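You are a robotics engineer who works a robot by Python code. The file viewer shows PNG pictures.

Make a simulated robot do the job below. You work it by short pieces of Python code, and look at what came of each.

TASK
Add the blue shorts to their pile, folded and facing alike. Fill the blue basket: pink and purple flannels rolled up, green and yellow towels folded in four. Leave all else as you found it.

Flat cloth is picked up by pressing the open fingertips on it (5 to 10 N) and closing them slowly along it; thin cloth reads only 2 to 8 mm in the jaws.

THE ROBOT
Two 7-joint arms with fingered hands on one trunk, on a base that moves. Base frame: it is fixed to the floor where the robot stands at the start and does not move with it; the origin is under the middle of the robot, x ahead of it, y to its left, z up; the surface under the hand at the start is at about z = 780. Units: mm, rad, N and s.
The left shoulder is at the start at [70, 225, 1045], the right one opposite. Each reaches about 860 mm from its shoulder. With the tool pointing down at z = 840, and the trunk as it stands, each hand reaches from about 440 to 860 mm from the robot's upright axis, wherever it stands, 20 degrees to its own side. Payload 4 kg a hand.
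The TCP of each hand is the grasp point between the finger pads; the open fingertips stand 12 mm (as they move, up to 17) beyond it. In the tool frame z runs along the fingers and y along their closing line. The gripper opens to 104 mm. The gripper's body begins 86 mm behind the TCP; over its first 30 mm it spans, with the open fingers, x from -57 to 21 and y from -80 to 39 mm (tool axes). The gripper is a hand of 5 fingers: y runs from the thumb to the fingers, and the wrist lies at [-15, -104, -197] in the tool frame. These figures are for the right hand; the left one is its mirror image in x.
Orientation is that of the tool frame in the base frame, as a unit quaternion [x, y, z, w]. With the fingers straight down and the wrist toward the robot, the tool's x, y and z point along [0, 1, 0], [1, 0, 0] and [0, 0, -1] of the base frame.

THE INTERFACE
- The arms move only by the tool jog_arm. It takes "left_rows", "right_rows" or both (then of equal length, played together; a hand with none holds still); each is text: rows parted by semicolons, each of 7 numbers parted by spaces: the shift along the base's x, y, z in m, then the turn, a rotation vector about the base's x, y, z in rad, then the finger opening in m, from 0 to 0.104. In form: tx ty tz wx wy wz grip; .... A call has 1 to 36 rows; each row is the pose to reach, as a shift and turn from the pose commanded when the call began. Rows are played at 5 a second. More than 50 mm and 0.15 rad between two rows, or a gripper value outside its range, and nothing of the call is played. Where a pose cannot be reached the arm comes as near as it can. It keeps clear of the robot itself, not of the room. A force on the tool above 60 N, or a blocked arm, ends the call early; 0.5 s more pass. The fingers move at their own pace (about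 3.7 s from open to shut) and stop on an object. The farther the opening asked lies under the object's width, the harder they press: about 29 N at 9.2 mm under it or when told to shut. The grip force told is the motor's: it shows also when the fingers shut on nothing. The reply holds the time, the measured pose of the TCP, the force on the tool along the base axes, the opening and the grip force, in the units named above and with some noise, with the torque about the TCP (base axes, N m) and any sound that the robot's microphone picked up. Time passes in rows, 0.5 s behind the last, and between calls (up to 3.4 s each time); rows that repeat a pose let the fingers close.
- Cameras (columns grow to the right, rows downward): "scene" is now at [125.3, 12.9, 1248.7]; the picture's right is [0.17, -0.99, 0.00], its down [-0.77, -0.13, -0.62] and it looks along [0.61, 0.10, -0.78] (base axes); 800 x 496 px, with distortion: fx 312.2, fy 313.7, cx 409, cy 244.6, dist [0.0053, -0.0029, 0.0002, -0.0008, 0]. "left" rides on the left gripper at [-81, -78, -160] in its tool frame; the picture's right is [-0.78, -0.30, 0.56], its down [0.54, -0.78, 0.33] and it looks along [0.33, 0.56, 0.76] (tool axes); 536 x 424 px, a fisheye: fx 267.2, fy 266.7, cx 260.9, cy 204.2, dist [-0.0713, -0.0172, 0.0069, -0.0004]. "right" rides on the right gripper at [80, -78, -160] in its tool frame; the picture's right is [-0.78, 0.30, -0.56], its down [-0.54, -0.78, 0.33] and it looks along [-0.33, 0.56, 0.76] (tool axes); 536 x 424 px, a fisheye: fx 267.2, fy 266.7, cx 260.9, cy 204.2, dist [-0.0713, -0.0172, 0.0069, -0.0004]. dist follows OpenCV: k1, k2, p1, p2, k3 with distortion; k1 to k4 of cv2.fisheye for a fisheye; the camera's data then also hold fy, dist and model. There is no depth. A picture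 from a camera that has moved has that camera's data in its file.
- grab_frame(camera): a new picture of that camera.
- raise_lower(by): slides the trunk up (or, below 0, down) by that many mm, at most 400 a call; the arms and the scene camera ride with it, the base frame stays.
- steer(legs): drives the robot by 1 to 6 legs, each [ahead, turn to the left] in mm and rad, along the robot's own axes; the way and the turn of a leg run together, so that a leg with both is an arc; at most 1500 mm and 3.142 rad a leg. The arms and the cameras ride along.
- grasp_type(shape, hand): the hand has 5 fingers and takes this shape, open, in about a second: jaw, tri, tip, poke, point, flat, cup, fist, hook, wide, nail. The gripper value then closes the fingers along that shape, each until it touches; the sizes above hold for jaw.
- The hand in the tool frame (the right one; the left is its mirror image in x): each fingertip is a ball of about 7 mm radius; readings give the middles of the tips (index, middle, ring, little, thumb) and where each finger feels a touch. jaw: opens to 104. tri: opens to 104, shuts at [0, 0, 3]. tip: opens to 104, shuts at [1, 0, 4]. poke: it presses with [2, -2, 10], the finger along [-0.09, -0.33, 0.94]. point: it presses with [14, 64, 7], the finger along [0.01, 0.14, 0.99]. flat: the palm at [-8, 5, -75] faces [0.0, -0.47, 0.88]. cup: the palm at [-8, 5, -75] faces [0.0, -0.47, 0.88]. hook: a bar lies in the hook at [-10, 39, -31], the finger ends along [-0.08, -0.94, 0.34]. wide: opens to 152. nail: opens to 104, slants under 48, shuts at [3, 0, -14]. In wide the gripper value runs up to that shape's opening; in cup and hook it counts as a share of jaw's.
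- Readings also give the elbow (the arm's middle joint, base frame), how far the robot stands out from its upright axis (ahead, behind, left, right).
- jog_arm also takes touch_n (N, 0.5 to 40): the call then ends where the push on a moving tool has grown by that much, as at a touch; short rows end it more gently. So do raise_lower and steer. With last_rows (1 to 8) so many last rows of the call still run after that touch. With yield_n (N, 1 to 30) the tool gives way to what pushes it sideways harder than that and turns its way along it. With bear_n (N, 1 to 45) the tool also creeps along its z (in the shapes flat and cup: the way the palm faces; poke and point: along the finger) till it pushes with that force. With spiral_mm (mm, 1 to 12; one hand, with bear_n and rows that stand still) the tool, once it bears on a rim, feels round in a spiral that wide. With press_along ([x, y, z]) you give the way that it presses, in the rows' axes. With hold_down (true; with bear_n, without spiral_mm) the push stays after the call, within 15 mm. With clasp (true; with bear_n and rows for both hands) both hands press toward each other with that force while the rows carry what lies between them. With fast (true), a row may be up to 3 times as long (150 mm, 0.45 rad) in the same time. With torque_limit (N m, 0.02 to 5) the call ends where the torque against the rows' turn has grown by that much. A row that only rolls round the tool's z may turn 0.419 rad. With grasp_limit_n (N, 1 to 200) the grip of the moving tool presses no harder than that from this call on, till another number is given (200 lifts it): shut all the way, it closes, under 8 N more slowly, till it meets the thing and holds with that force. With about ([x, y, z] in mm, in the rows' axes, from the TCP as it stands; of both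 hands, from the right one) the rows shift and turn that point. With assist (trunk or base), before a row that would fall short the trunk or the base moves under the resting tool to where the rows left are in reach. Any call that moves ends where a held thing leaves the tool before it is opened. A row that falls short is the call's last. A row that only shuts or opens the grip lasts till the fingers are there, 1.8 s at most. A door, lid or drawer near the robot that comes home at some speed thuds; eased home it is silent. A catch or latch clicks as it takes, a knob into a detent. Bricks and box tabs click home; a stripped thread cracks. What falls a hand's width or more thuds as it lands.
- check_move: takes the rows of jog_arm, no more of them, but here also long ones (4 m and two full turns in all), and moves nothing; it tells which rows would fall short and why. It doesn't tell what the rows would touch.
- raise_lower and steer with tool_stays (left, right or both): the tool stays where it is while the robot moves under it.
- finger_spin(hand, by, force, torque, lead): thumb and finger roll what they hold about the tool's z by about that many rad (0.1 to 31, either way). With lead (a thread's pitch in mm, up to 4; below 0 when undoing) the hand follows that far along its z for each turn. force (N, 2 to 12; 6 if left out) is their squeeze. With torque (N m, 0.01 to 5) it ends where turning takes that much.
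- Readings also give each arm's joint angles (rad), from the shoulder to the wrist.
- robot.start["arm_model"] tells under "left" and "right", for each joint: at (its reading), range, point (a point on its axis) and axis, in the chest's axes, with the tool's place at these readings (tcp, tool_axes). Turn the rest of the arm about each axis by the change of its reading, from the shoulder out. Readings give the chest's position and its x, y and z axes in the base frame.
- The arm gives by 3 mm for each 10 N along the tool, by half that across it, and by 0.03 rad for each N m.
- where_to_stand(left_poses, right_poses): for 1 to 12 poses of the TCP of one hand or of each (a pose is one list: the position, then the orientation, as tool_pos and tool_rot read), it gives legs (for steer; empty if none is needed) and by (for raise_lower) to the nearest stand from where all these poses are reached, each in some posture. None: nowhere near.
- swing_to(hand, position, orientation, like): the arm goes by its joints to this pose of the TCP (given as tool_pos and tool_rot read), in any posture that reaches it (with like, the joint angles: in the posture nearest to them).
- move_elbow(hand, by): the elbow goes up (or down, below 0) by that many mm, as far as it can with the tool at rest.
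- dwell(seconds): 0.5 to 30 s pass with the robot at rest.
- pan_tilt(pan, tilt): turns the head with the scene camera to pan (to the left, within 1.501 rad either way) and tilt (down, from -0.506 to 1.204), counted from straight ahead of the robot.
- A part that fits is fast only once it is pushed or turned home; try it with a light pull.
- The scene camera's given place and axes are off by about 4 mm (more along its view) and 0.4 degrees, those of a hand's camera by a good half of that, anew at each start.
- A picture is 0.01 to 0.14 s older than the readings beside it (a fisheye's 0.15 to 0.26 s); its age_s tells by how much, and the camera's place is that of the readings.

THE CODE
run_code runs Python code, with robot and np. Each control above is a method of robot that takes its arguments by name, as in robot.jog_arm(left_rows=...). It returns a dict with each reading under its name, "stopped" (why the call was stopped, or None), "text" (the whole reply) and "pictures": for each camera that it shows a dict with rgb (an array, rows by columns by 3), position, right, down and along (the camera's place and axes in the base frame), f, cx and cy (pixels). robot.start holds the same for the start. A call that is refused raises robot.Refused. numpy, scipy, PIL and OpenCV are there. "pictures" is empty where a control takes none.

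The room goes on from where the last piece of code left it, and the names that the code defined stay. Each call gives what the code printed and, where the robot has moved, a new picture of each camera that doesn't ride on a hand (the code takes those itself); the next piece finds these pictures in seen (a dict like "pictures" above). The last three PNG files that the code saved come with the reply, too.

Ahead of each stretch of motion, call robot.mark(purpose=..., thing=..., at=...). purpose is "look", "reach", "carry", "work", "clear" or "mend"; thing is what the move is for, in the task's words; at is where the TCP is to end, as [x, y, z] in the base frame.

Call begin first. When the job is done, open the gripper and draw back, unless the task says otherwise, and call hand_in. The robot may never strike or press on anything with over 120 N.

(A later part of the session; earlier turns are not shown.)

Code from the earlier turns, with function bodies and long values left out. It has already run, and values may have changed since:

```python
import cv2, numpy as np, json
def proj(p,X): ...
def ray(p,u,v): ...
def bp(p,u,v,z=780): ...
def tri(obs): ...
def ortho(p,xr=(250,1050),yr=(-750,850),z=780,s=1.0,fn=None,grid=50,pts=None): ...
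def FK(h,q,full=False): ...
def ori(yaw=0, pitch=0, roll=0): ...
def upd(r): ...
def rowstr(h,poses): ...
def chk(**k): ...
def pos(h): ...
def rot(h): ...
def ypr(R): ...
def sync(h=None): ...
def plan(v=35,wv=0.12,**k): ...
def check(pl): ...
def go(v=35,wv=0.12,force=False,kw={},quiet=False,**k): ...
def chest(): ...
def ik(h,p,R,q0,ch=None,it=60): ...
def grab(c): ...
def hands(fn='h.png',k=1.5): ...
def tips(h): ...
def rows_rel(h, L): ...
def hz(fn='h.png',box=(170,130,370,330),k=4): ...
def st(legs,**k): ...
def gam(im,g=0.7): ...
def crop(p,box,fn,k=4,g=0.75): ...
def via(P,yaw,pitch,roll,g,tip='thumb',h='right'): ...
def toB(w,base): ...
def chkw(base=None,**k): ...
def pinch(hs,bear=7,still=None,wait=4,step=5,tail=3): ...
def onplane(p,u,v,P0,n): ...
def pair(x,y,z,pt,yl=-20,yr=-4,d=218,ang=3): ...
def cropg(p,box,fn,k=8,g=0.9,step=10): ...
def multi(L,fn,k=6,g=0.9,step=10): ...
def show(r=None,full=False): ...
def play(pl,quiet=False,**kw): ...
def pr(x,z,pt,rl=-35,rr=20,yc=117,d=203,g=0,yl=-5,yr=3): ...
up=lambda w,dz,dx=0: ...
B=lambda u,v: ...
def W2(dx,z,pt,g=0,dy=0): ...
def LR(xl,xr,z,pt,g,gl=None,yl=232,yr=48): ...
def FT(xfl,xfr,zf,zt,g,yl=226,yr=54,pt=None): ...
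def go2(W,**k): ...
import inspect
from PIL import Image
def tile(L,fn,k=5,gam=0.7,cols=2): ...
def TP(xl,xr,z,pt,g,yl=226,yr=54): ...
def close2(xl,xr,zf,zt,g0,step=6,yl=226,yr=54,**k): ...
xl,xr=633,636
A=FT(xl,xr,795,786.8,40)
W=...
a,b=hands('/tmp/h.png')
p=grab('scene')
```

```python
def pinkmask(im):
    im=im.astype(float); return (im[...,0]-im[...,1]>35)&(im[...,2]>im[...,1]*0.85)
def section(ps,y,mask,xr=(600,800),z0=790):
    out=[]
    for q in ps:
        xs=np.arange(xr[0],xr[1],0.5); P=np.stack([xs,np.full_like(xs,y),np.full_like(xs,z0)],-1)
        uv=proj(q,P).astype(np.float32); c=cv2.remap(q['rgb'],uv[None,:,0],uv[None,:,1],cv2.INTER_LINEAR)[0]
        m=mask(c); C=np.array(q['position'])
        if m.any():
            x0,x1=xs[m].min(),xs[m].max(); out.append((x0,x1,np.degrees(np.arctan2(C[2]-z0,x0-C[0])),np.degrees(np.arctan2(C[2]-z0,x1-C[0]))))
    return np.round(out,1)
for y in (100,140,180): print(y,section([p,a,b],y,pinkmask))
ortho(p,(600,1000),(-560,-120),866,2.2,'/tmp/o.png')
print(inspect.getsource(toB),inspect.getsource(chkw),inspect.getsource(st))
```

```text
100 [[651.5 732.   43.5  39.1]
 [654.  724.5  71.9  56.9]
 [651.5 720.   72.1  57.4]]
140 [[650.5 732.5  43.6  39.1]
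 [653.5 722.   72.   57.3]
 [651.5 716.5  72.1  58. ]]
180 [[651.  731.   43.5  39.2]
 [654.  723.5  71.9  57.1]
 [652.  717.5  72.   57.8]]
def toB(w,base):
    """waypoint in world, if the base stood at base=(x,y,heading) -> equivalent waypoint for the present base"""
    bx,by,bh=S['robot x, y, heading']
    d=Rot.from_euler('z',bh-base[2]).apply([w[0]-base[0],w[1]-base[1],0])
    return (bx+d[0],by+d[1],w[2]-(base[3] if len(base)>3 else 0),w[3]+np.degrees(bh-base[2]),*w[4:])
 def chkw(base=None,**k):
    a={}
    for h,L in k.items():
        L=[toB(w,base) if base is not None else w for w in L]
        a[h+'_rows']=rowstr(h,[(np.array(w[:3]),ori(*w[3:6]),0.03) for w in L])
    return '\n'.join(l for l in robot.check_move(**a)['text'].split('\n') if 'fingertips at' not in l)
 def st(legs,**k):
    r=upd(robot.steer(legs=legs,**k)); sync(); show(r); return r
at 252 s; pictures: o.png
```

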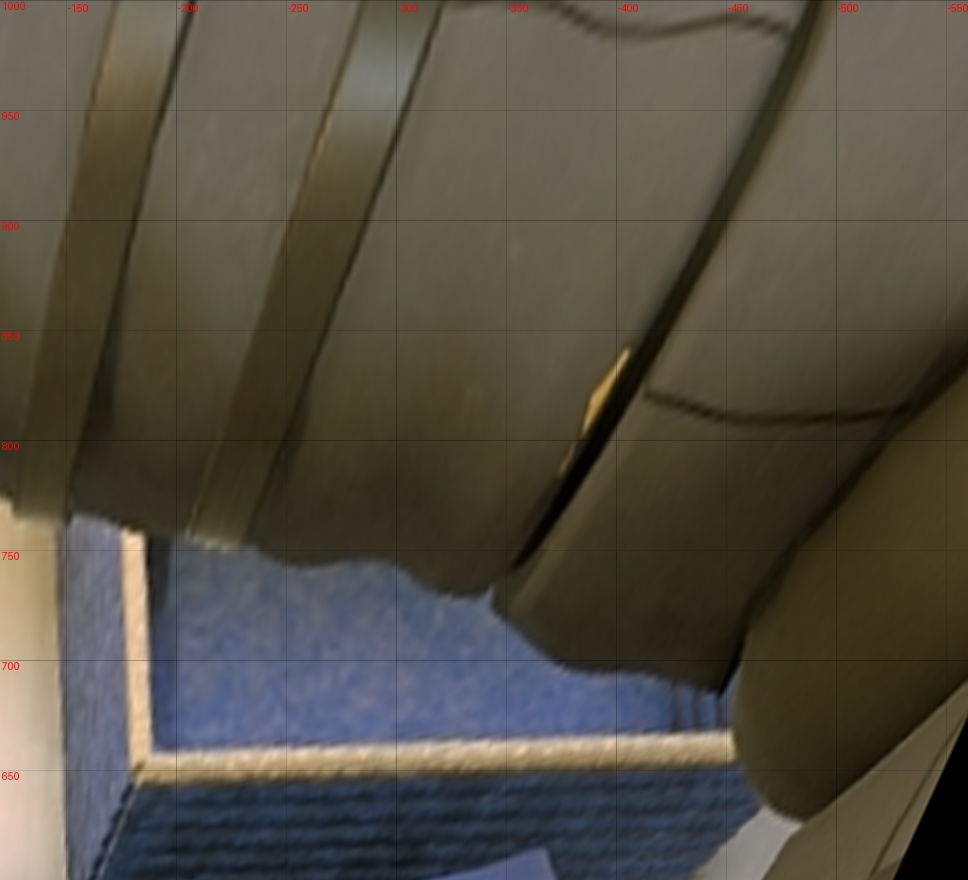

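```python
def PAIR(cx,cy,z,ang,pt,g,sep=144,dy=-15,roll=0,ptr=None):
    """both hands on a roll with centre (cx,cy); ang = turn of the roll from the y axis (deg)"""
    u=np.array([-np.sin(np.radians(ang)),np.cos(np.radians(ang))])*sep/2
    return (cx+u[0],cy+u[1],z,ang+dy,pt,-roll,g),(cx-u[0],cy-u[1],z,ang+dy,pt if ptr is None else ptr,roll,g)
G=PAIR(683,141,792,0,0,80)
print(chkw(left=[up(G[0],50),G[0]],right=[up(G[1],50),G[1]]))
for base in [(95,-7,-0.3),(95,-7,-0.38),(95,-7,-0.45)]:
    W=[PAIR(750,-333,930,2,0,20),PAIR(730,-333,840,2,-8,20),PAIR(703,-333,800,2,-16,20)]
    print(base,chkw(base,left=[w[0] for w in W],right=[w[1] for w in W]))
```

```text
every row is in reach
(95, -7, -0.3) every row is in reach
(95, -7, -0.38) every row is in reach
(95, -7, -0.45) every row is in reach
at 252 s; pictures: scene
```

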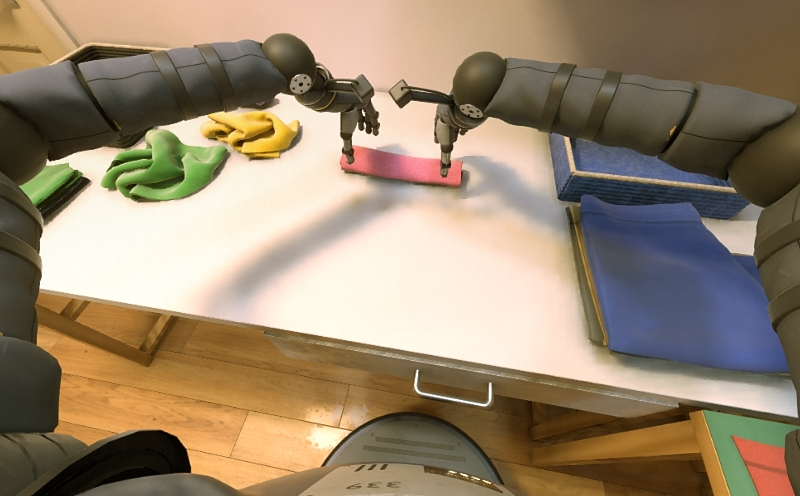

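```python
def PAIR(cx,cy,z,ang,pt,g,ul=85,ur=-65,dy=-20,roll=0):
    u=np.array([-np.sin(np.radians(ang)),np.cos(np.radians(ang))])
    return (cx+u[0]*ul,cy+u[1]*ul,z,ang+dy,pt,-roll,g),(cx+u[0]*ur,cy+u[1]*ur,z,ang+dy,pt,roll,g)
robot.mark(purpose='reach',thing='pink flannel roll',at=[685,76,792])
W=[PAIR(685,141,830,0,0,90),PAIR(685,141,800,0,0,90),PAIR(685,141,792,0,0,88)]
W[0]=(W[0][0],(*W[0][1][:3],-17,*W[0][1][4:]))
r=go2(W,v=[20,15,6],wv=0.13)
print(tips('left'),tips('right'))
a,b=hands('/tmp/h.png');
```

```text
> right_touch: [-, [-9.7, 52.7, 11.5], -, -, -]
left [684.5, 226.0, 792.6] ypr [-20.0, 0.0, -0.0] w 86.5 gf 0.2 F [-0.2, 1.1, -1.1] elb [339.0, 450.0, 1046.0] q [1.57, 0.68, -1.76, 1.46, 1.31, -0.78, 0.47]
right [684.7, 75.4, 792.4] ypr [-20.0, 0.0, 0.0] w 87.1 gf 0.1 F [-0.4, -2.3, 1.4] elb [466.0, -188.1, 1037.0] q [1.54, 0.08, -1.72, 1.22, 0.94, -1.46, 1.7]
t 255.5 base [48.6, -1.1, 0.1] chest z 1051.0
[[730. 203. 789.]
 [736. 219. 789.]
 [742. 234. 793.]
 [746. 249. 809.]
 [636. 244. 790.]] [[735.  63. 788.]
 [729.  48. 789.]
 [722.  32. 793.]
 [718.  17. 808.]
 [636.  94. 789.]]
at 256 s; pictures: scene, h.png
```

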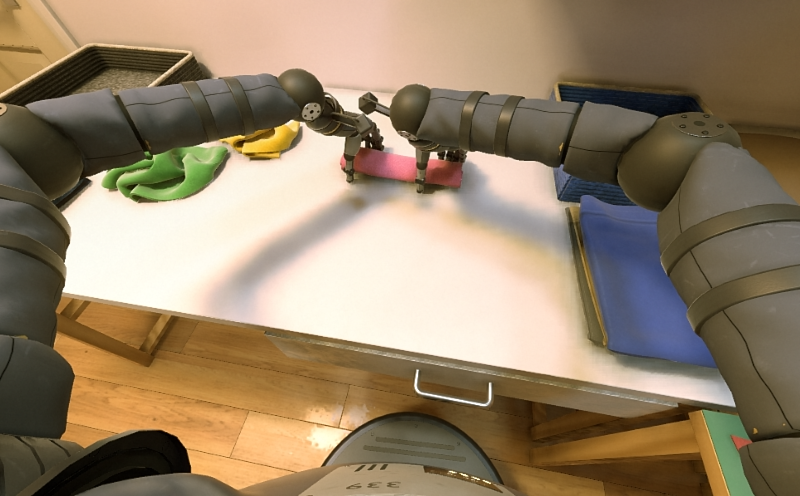

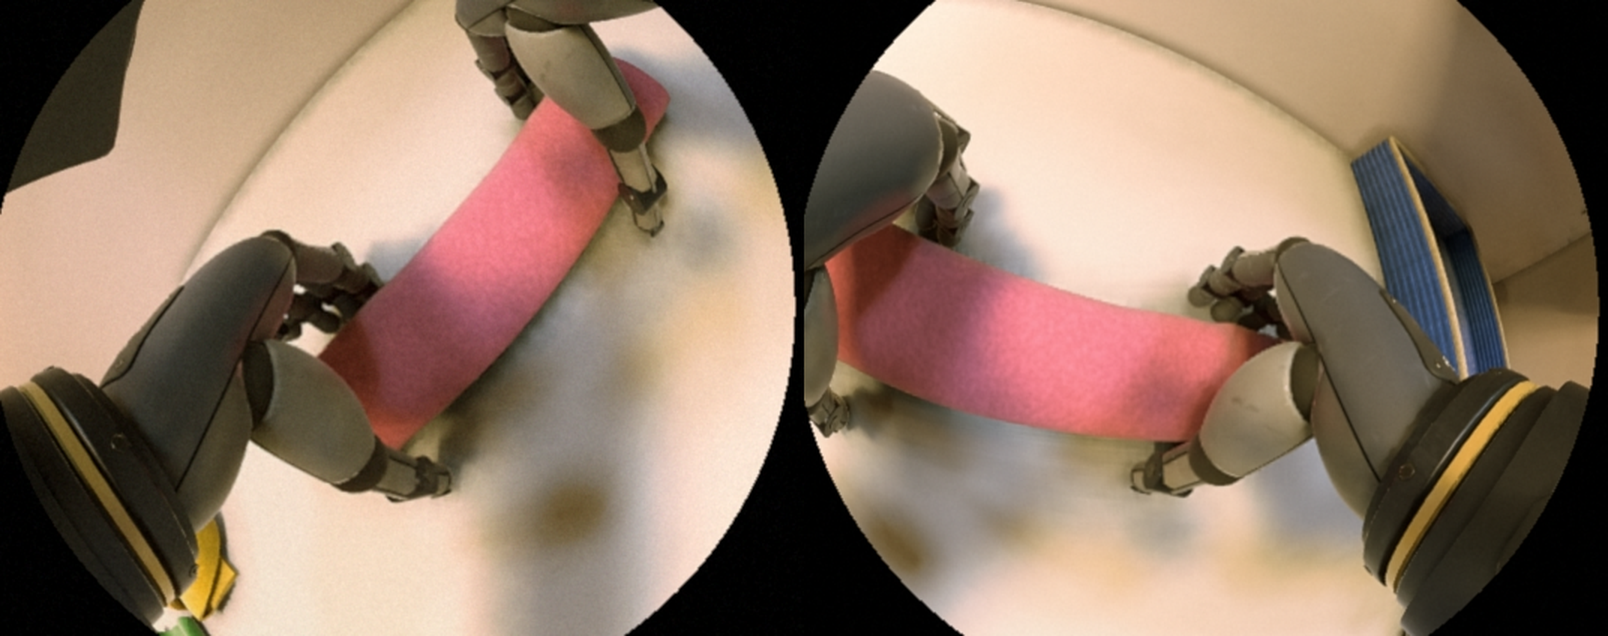

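```python
robot.mark(purpose='work',thing='pink flannel roll',at=[684,76,792])
pl={h:rows_rel(h,[(-0.1*i,0,0,g) for i,g in enumerate(list(np.linspace(82,20,12))+[20])]) for h in ('left','right')}
r=play(pl,grasp_limit_n=12)
print(tips('left'),tips('right'))
a,b=hands('/tmp/h.png');
```

```text
left [683.8, 225.3, 793.1] ypr [-20.0, 1.0, -0.0] w 19.5 gf 3.7 F [0.6, 0.2, 1.5] elb [339.0, 450.0, 1046.0] q [1.57, 0.68, -1.75, 1.46, 1.3, -0.78, 0.47]
right [684.2, 75.5, 791.9] ypr [-20.0, -0.0, 0.0] w 21.1 gf 6.8 F [0.5, 0.7, 1.7] elb [466.0, -188.1, 1037.0] q [1.54, 0.08, -1.72, 1.23, 0.94, -1.46, 1.7]
t 260.9 base [48.6, -1.1, 0.1] chest z 1051.0
[[696. 214. 791.]
 [702. 231. 791.]
 [706. 248. 792.]
 [711. 261. 805.]
 [673. 228. 791.]] [[701.  75. 790.]
 [696.  59. 789.]
 [690.  45. 790.]
 [684.  29. 803.]
 [676.  79. 792.]]
at 261 s; pictures: scene, h.png
```

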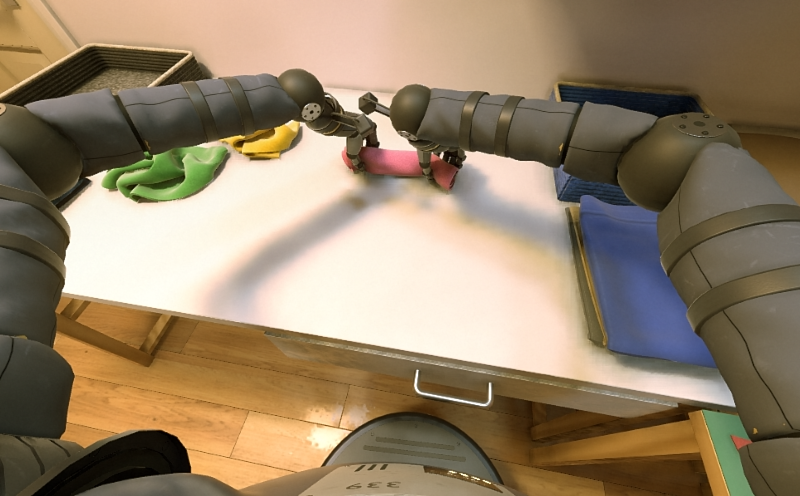

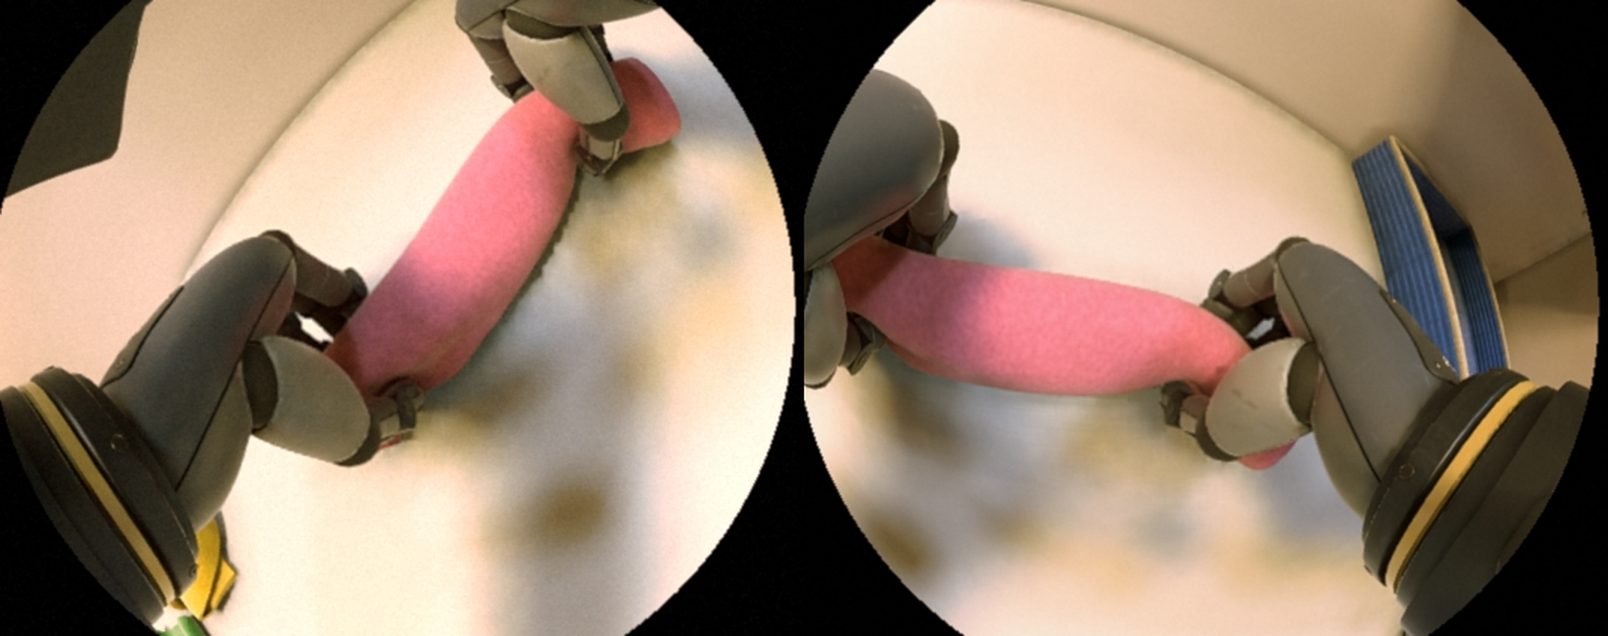

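```python
robot.mark(purpose='carry',thing='pink flannel roll',at=[690,60,930])
def G2(W,gl,gr): return (*W[0][:6],gl),(*W[1][:6],gr)
r=go2([G2(PAIR(684,141,794,0,0,0),15,16),G2(PAIR(684,141,815,0,0,0),15,16),G2(PAIR(686,105,930,10,0,0),15,16)],v=[1.5,12,30])
a,b=hands('/tmp/h.png');
```

```text
left [670.9, 188.6, 929.2] ypr [-10.0, -0.0, 0.0] w 12.7 gf 0.4 F [-0.8, 1.2, -1.0] elb [345.0, 432.0, 1117.0] q [1.83, 0.62, -1.71, 1.54, 1.36, -1.09, 0.74]
right [696.1, 40.2, 929.8] ypr [-10.0, 0.0, -0.0] w 15.5 gf 1.7 F [-0.6, -1.1, -0.2] elb [462.0, -238.0, 1106.0] q [1.74, 0.22, -1.59, 1.33, 1.1, -1.51, 1.38]
t 263.7 base [48.6, -1.1, 0.1] chest z 1049.0
at 264 s; pictures: scene, h.png
```

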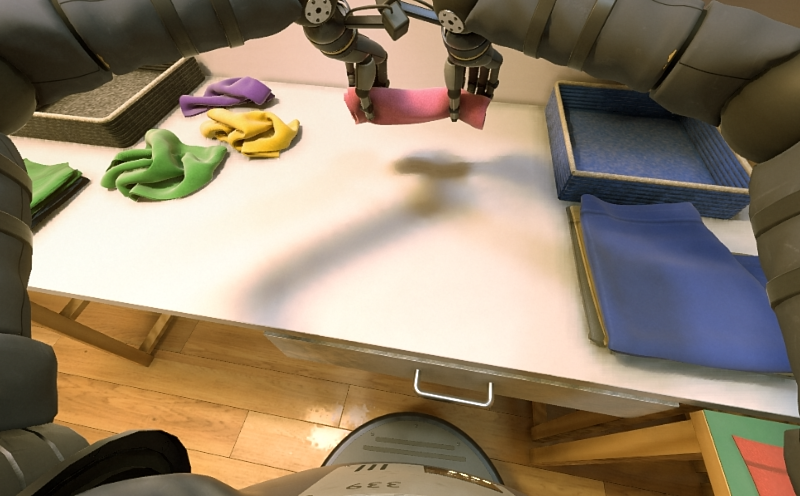

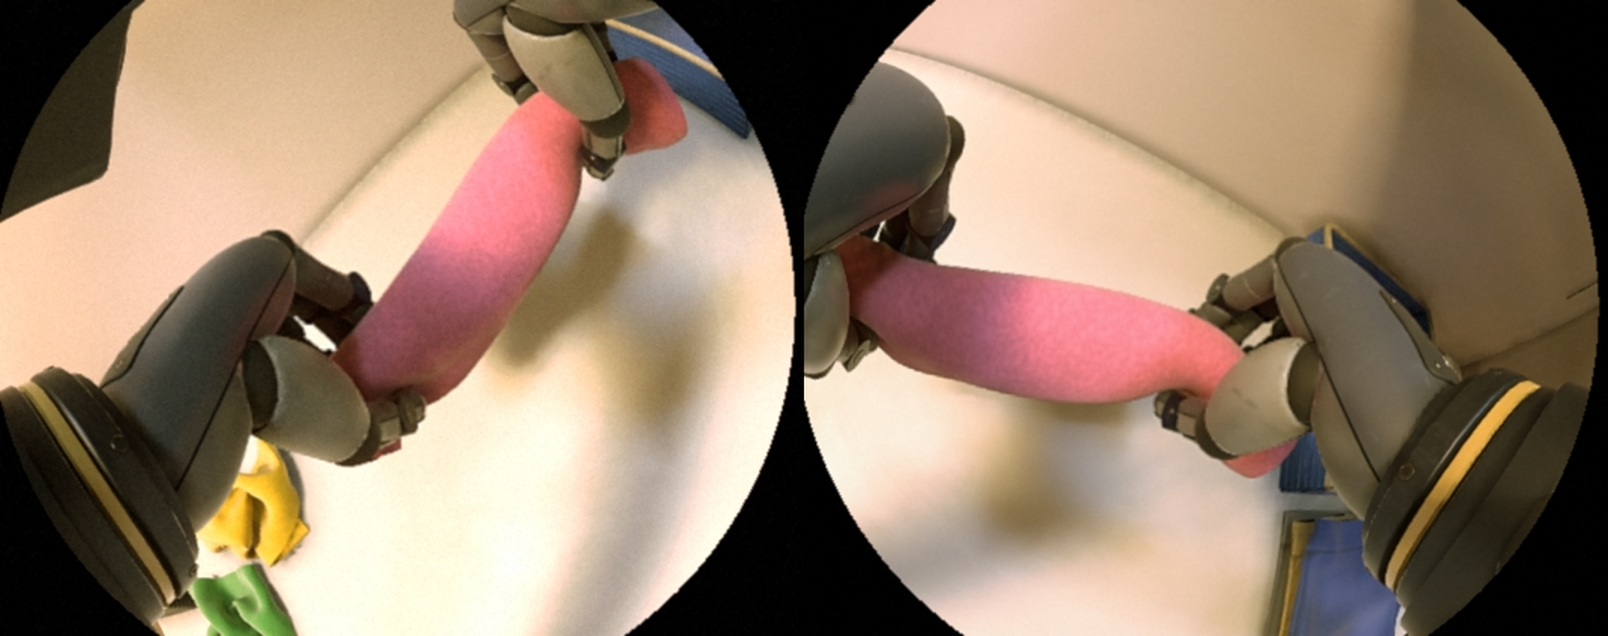

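```python
robot.mark(purpose='carry',thing='pink flannel roll',at=[730,-398,905])
r=st([[44,-0.43]])
r=go2([G2(PAIR(735,-333,915,2,-5,0),14,15)],v=32)
a,b=hands('/tmp/h.png');
p=grab('scene'); ortho(p,(600,1000),(-560,-120),866,2.2,'/tmp/o.png');
```

```text
left [735.6, -94.7, 929.4] ypr [-35.0, -0.0, 0.0] w 12.7 gf 0.7 F [0.4, -0.6, -1.0] elb [541.0, 262.0, 1117.0] q [1.83, 0.61, -1.7, 1.54, 1.36, -1.09, 0.74]
right [696.8, -240.4, 929.8] ypr [-35.0, 0.0, -0.0] w 12.4 gf 0.3 F [-0.6, 0.3, 0.4] elb [368.0, -395.0, 1105.0] q [1.74, 0.22, -1.59, 1.33, 1.09, -1.51, 1.38]
t 266.0 base [89.1, -5.0, -0.33] chest z 1049.0
left [733.1, -249.3, 914.8] ypr [-18.0, -5.0, -0.0] w 14.9 gf 0.1 F [-0.7, 1.5, 0.1] elb [532.0, 77.0, 1113.0] q [1.77, 0.05, -1.71, 0.96, 1.36, -1.25, 0.98]
right [738.7, -398.5, 914.3] ypr [-18.0, -5.0, 0.0] w 15.5 gf 0.1 F [0.4, 0.0, -0.3] elb [347.0, -435.0, 1080.0] q [1.66, 0.36, -1.51, 0.92, 1.29, -1.22, 0.57]
t 268.3 base [89.1, -5.0, -0.33] chest z 1049.0
at 268 s; pictures: scene, h.png, o.png
```

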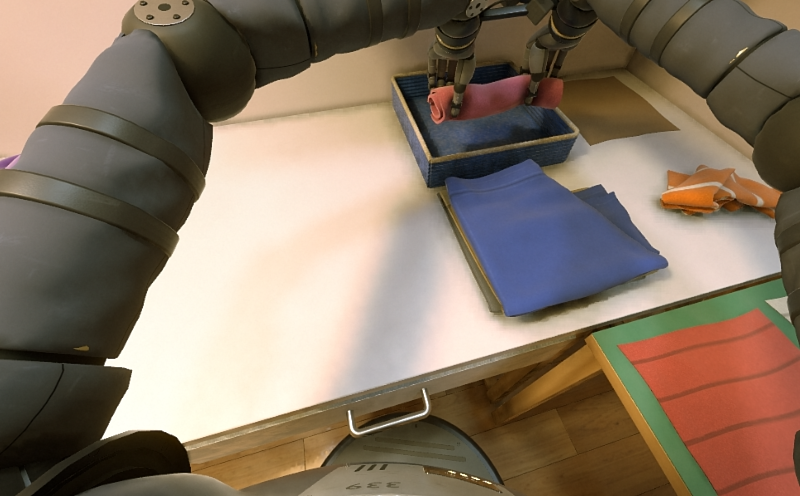

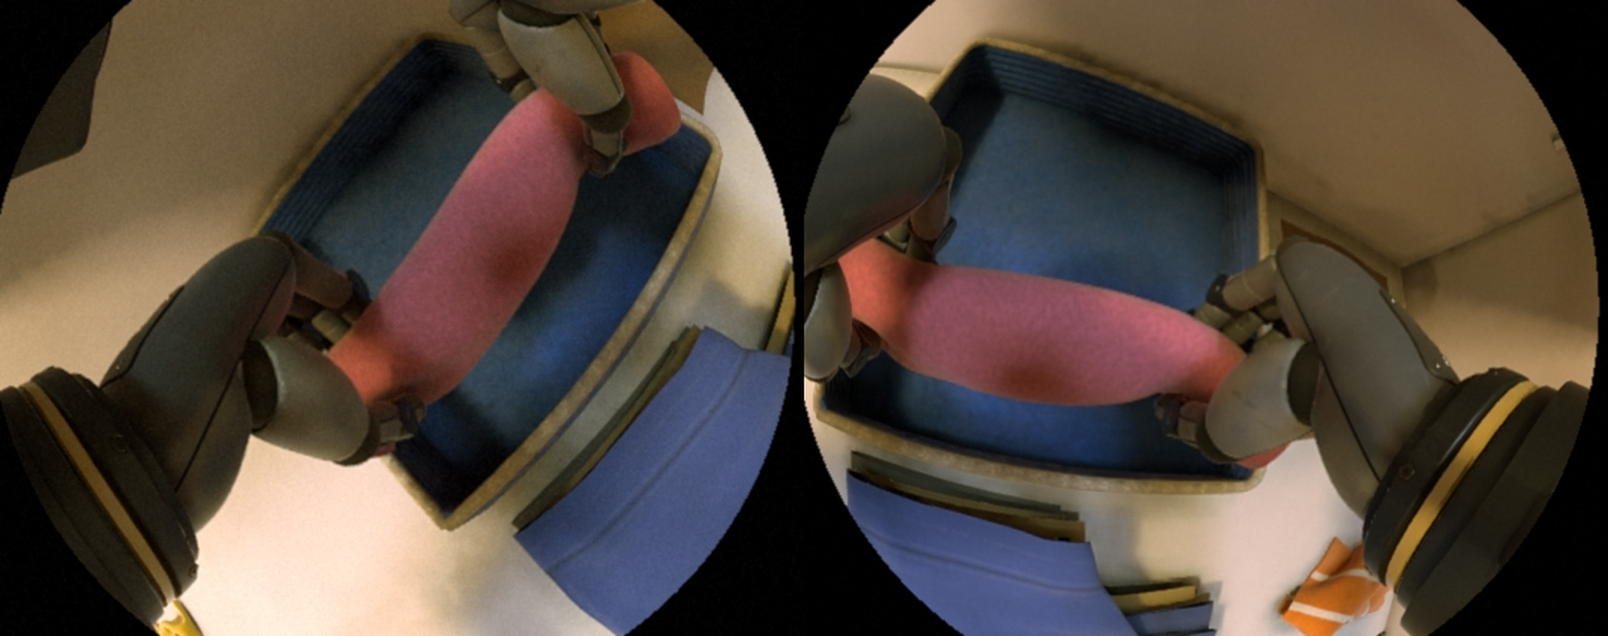

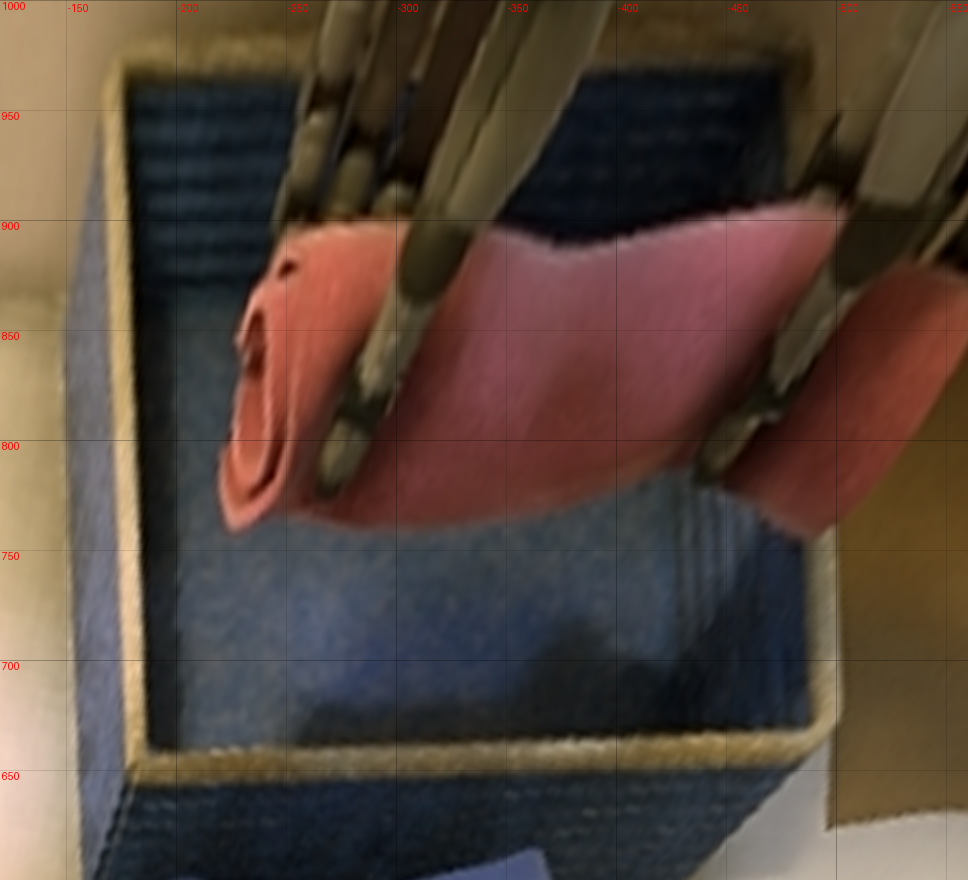

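```python
ortho(a,(600,1000),(-560,-120),866,1.6,'/tmp/oa.png');ortho(b,(600,1000),(-560,-120),866,1.6,'/tmp/ob.png')
A_=Image.open('/tmp/oa.png');B_=Image.open('/tmp/ob.png');o=Image.new('RGB',(A_.width*2,A_.height));o.paste(A_,(0,0));o.paste(B_,(A_.width,0));o=o.point(lambda v:int(255*(v/255)**0.65));o.save('/tmp/o.png')
cropg(p,(410,60,580,140),'/tmp/c.png',8,0.7);
print(tips('left'),tips('right'))
```

```text
[[ 744. -258.  911.]
 [ 749. -243.  910.]
 [ 756. -227.  913.]
 [ 762. -215.  926.]
 [ 719. -244.  913.]] [[ 755. -397.  909.]
 [ 750. -414.  909.]
 [ 745. -430.  912.]
 [ 743. -444.  925.]
 [ 724. -393.  912.]]
at 268 s; pictures: ob.png, o.png, c.png
```

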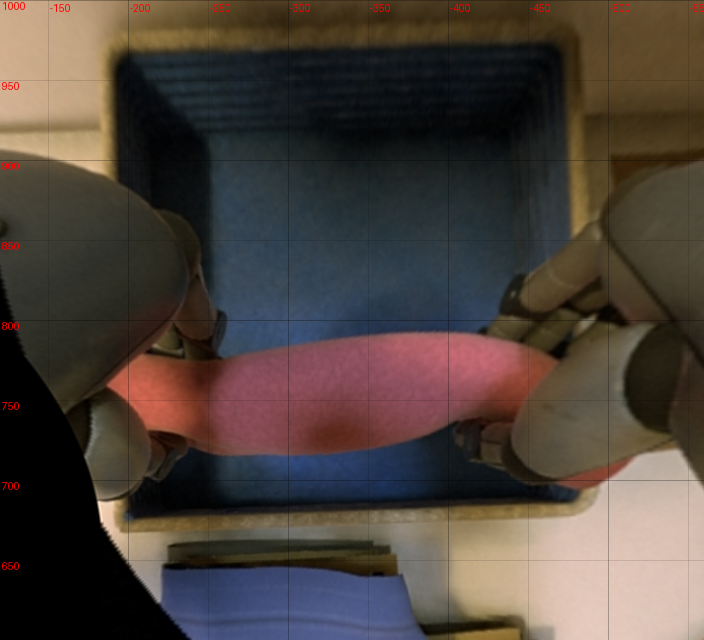

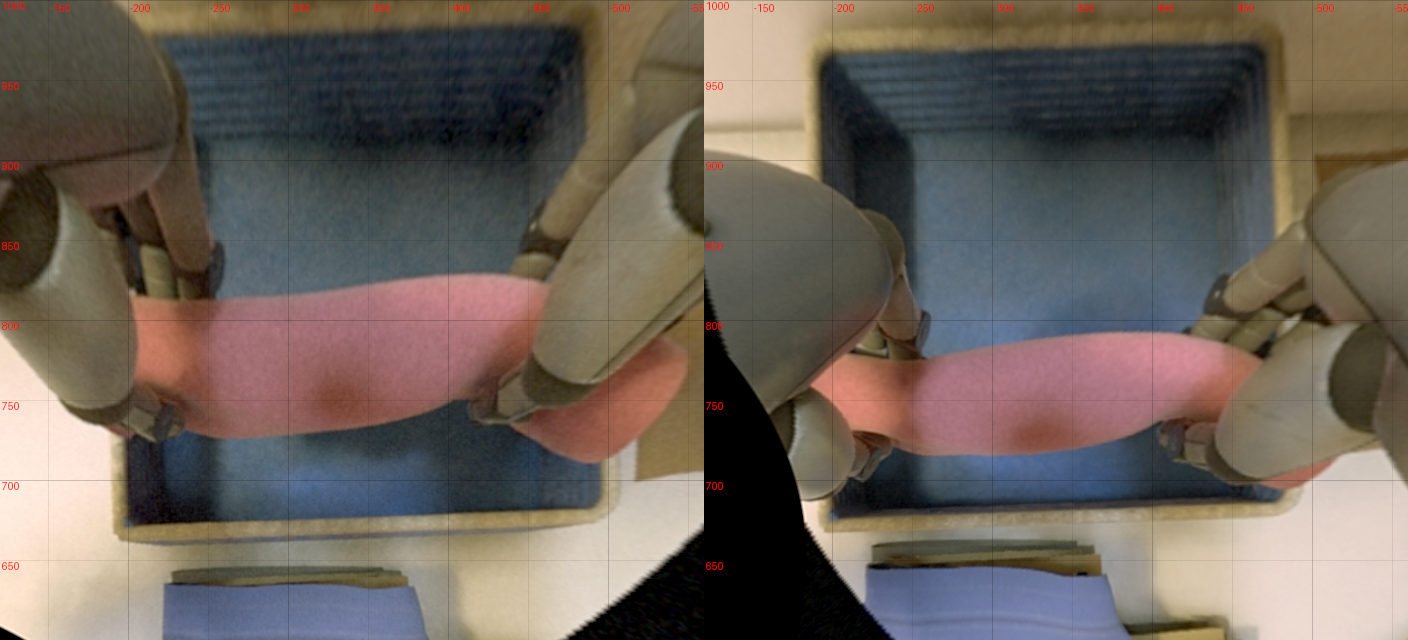

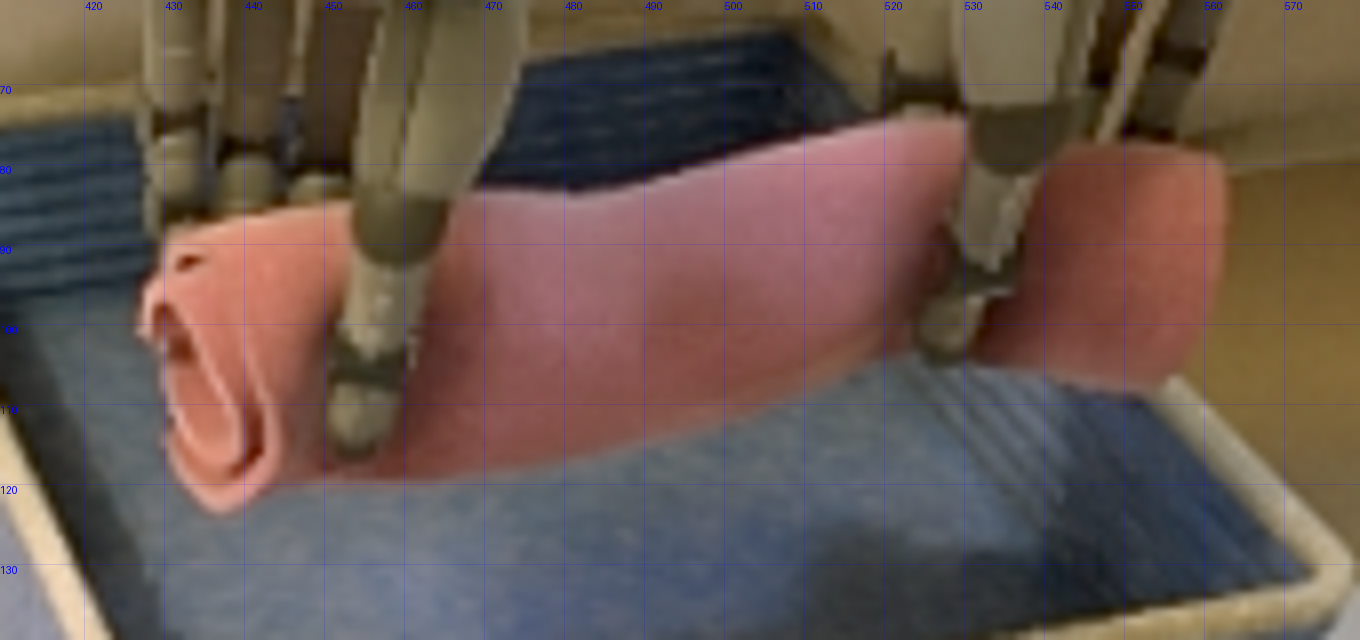

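```python
def tri_o(L,z=866):
    return tri([(q,*proj(q,np.array([x,y,z],float))) for q,x,y in L])
print(tri_o([(p,659,-187),(a,672,-198),(b,677,-201)]))
print(tri_o([(p,669,-488),(a,684,-494),(b,689,-487)]))
print(tri_o([(p,964,-177),(b,964,-193)]))
print(tri_o([(p,972,-475),(a,984,-482),(b,973,-469)]))
# roll ends
print('left end',tri([(p,436,122),(p,436,122)]) if False else bp(p,436,122,905), bp(p,430,88,950))
print('right end',tri([(p,557,108),(a,*proj(a,np.array([712,-498,866.])))]))
```

```text
(array([ 674.5, -192.6,  852.2]), [[0.2, 0.2], [0.5, -1.7], [-1.4, 0.1]])
(array([ 687.1, -504.9,  850.2]), [[-0.5, 0.4], [-1.0, 1.3], [2.7, 0.7]])
(array([ 986.8, -182.8,  851.1]), [[0.7, 1.3], [0.1, -2.0]])
(array([ 980.1, -477.6,  863.5]), [[-0.6, -0.6], [0.6, 2.8], [3.6, 0.2]])
left end [ 708.26388753 -206.13908029  905.        ] [ 746.25860754 -202.354453    950.        ]
right end (array([ 700. , -455.3,  906.8]), [[2.5, -1.4], [-2.3, 4.0]])
at 268 s; pictures: none, as the robot has not moved
```

```python
robot.mark(purpose='carry',thing='pink flannel roll',at=[722,-409,802])
W=[G2(PAIR(732,-344,865,2,-10,0),14,15),G2(PAIR(726,-344,830,2,-15,0),14,15),G2(PAIR(720,-344,812,2,-17,0),14,15)]
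r=go2(W,v=[22,15,8])
r=go2([G2(PAIR(719,-344,800,2,-17,0),14,15)],v=3,kw=dict(touch_n=5))
a,b=hands('/tmp/h.png');
print(tips('left'),tips('right'))
```

```text
left [717.1, -257.5, 812.3] ypr [-18.0, -17.0, -0.0] w 11.8 gf 0.0 F [2.6, 0.1, 0.2] elb [522.0, 38.0, 1050.0] q [1.58, -0.08, -1.68, 0.7, 1.4, -1.26, 0.84]
right [721.9, -408.8, 812.0] ypr [-18.0, -17.0, -0.0] w 15.2 gf 0.0 F [0.7, -0.6, 2.4] elb [366.0, -407.0, 1033.0] q [1.52, 0.26, -1.48, 0.65, 1.34, -1.25, 0.4]
t 271.1 base [89.1, -5.0, -0.33] chest z 1049.0
  > left_touch: [[-9.5, 14.9, 11.6], -, -, -, -]
left [715.8, -259.1, 801.0] ypr [-18.0, -17.0, -0.0] w 14.3 gf 0.0 F [0.6, 1.9, 2.8] elb [520.0, 34.0, 1043.0] q [1.56, -0.09, -1.68, 0.68, 1.39, -1.25, 0.83]
right [721.4, -408.4, 801.6] ypr [-18.0, -17.0, 0.0] w 15.2 gf 0.1 F [0.4, -0.2, 3.8] elb [367.0, -406.0, 1027.0] q [1.5, 0.26, -1.48, 0.64, 1.34, -1.24, 0.39]
t 272.7 base [89.1, -5.0, -0.33] chest z 1049.1
[[ 726. -269.  793.]
 [ 731. -252.  793.]
 [ 739. -237.  796.]
 [ 747. -226.  808.]
 [ 701. -254.  802.]] [[ 737. -407.  794.]
 [ 730. -423.  795.]
 [ 727. -439.  796.]
 [ 727. -455.  808.]
 [ 706. -404.  804.]]
at 273 s; pictures: scene, h.png
```

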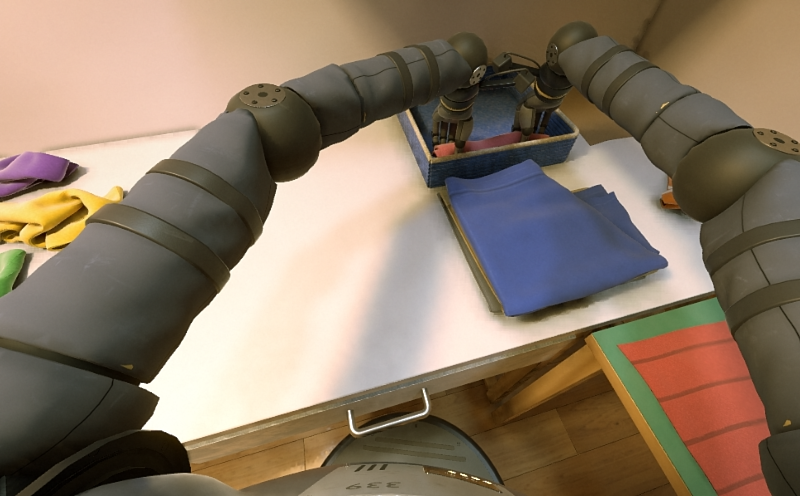

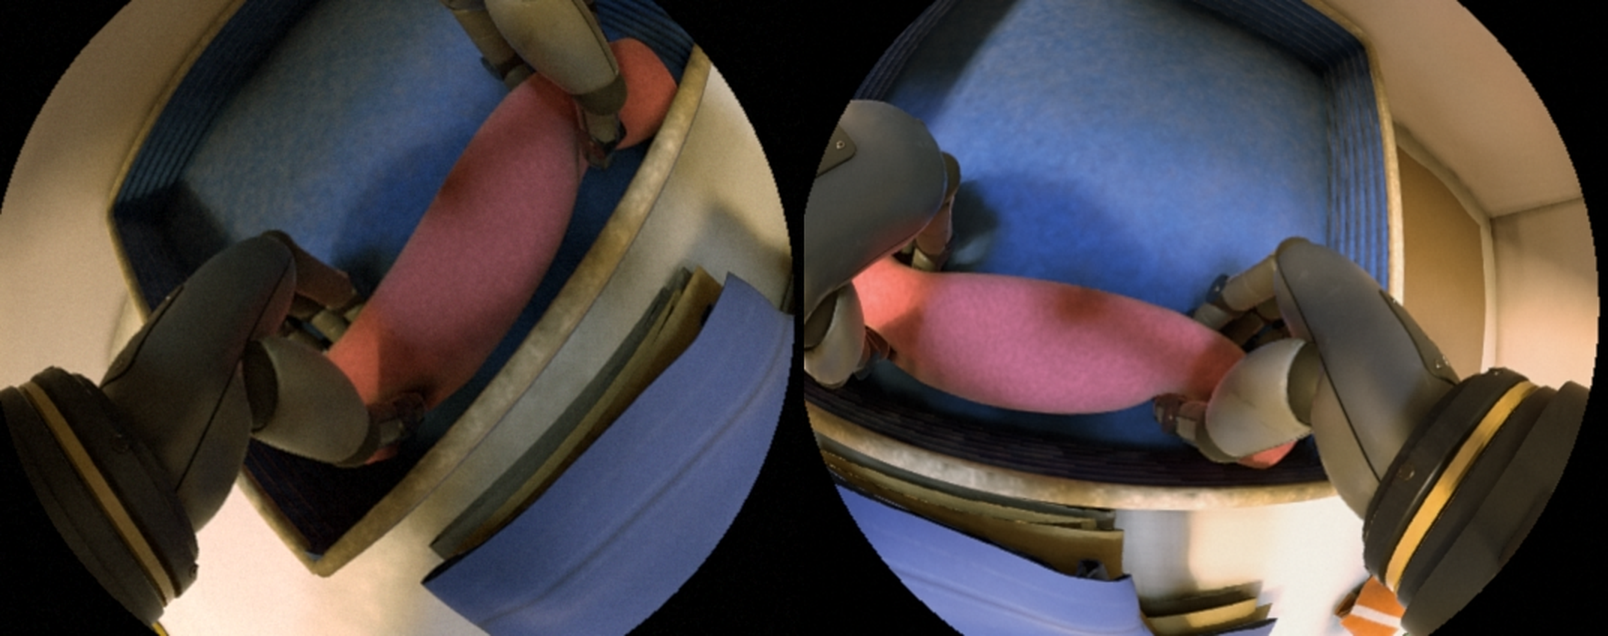

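```python
def relW(h,th,zf,g,pt,yaw=-18):
    zt=zf+(g+14)*np.sin(np.radians(-pt))
    return via((th[0],th[1],zt),yaw,pt,0,g,h=h)
tl,tr=tips('left')[4],tips('right')[4]
robot.mark(purpose='clear',thing='pink flannel roll',at=[742,-415,920])
W=[(relW('left',tl,zf,g,pt),relW('right',tr,zf,g,pt)) for zf,g,pt in [(795.5,30,-16),(796,50,-14),(797,68,-13)]]
W+=[(up(W[-1][0],30,2),up(W[-1][1],30,2)),((*up(W[-1][0],115,-10)[:4],-4,0,68),(*up(W[-1][1],115,-10)[:4],-4,0,68))]
r=go2(W,v=[3,3.5,3.5,12,30],kw=dict(grasp_limit_n=200))
a,b=hands('/tmp/h.png');
ortho(b,(600,1020),(-560,-120),800,2,'/tmp/o.png');
```

```text
left [730.1, -266.7, 923.3] ypr [-18.0, -4.0, 0.0] w 67.9 gf 0.0 F [-0.3, 0.6, -0.2] elb [526.0, 60.0, 1109.0] q [1.76, -0.01, -1.66, 0.9, 1.31, -1.28, 0.98]
right [735.0, -416.3, 923.8] ypr [-18.0, -4.0, -0.0] w 69.8 gf 0.0 F [-1.5, -0.9, -0.2] elb [339.0, -445.0, 1084.0] q [1.68, 0.4, -1.5, 0.93, 1.29, -1.22, 0.55]
t 276.2 base [89.1, -5.0, -0.33] chest z 1049.0
at 276 s; pictures: scene, h.png, o.png
```

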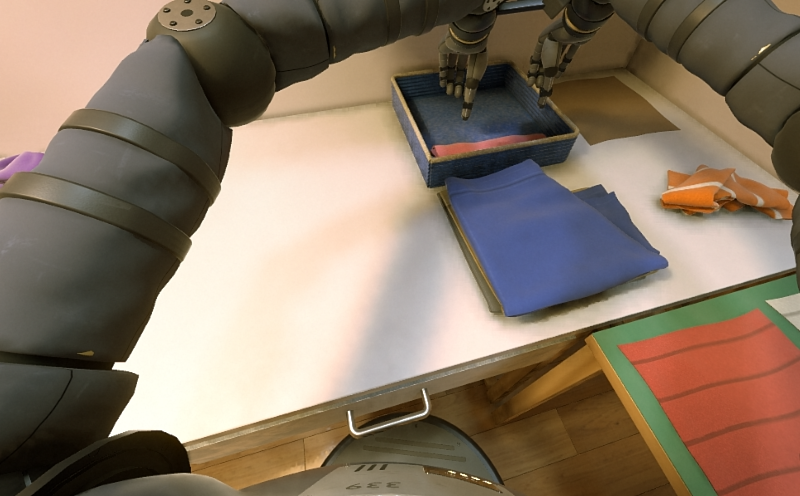

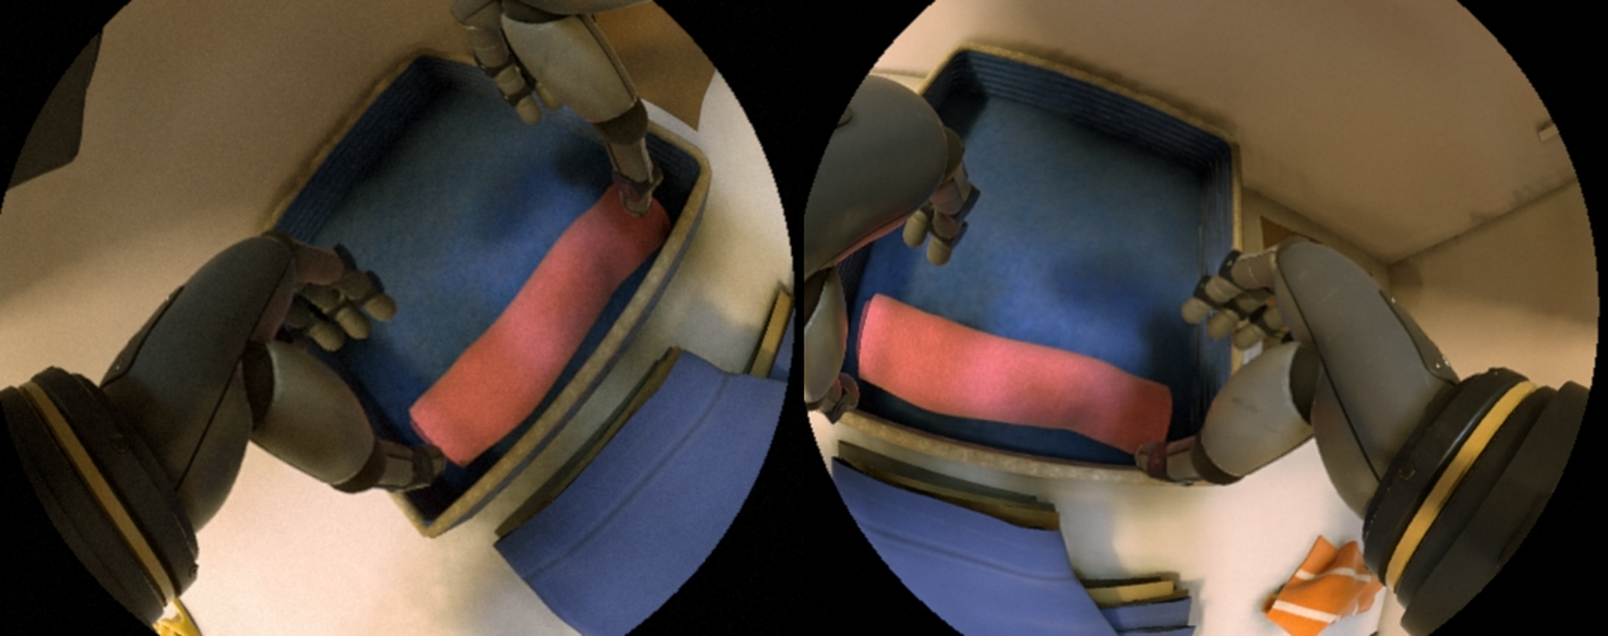

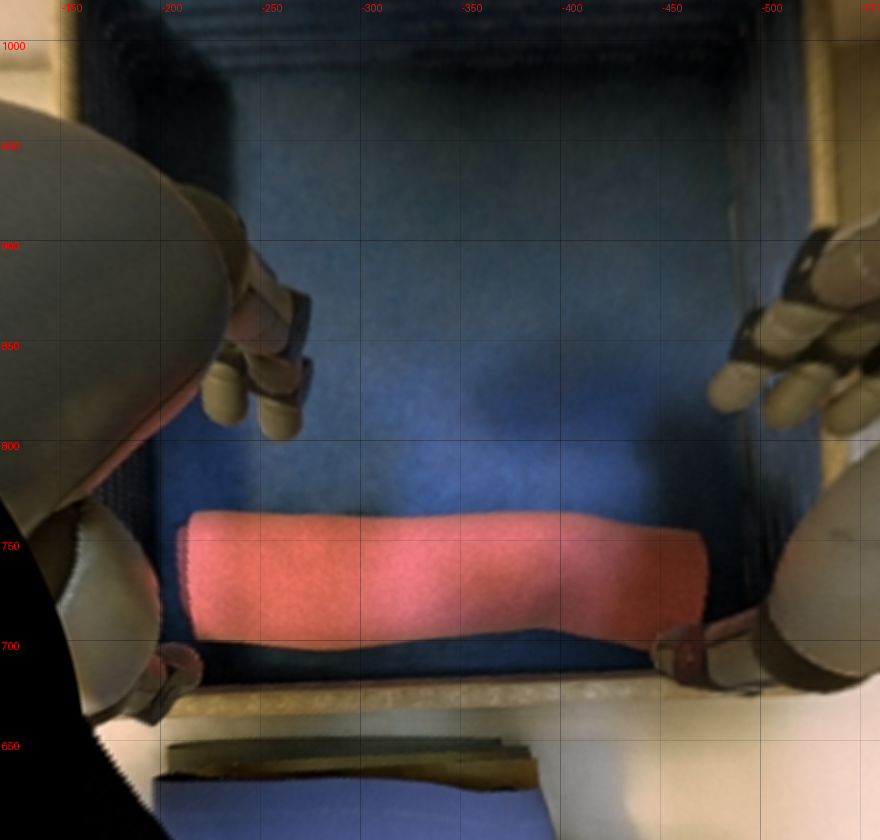

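```python
p0=robot.start['pictures']['scene']
print(p0['position'])
print(proj(p0,np.array([880,660,790.])))
u,v=proj(p0,np.array([860,620,790.])).astype(int)
cropg(p0,(u-70,v-45,u+70,v+45),'/tmp/c.png',10,0.8);
ortho(p0,(450,1010),(350,900),795,2,'/tmp/o.png');
```

```text
[ 125.3   12.9 1248.7]
[229.14829978 108.5947085 ]
at 276 s; pictures: c.png, o.png
```

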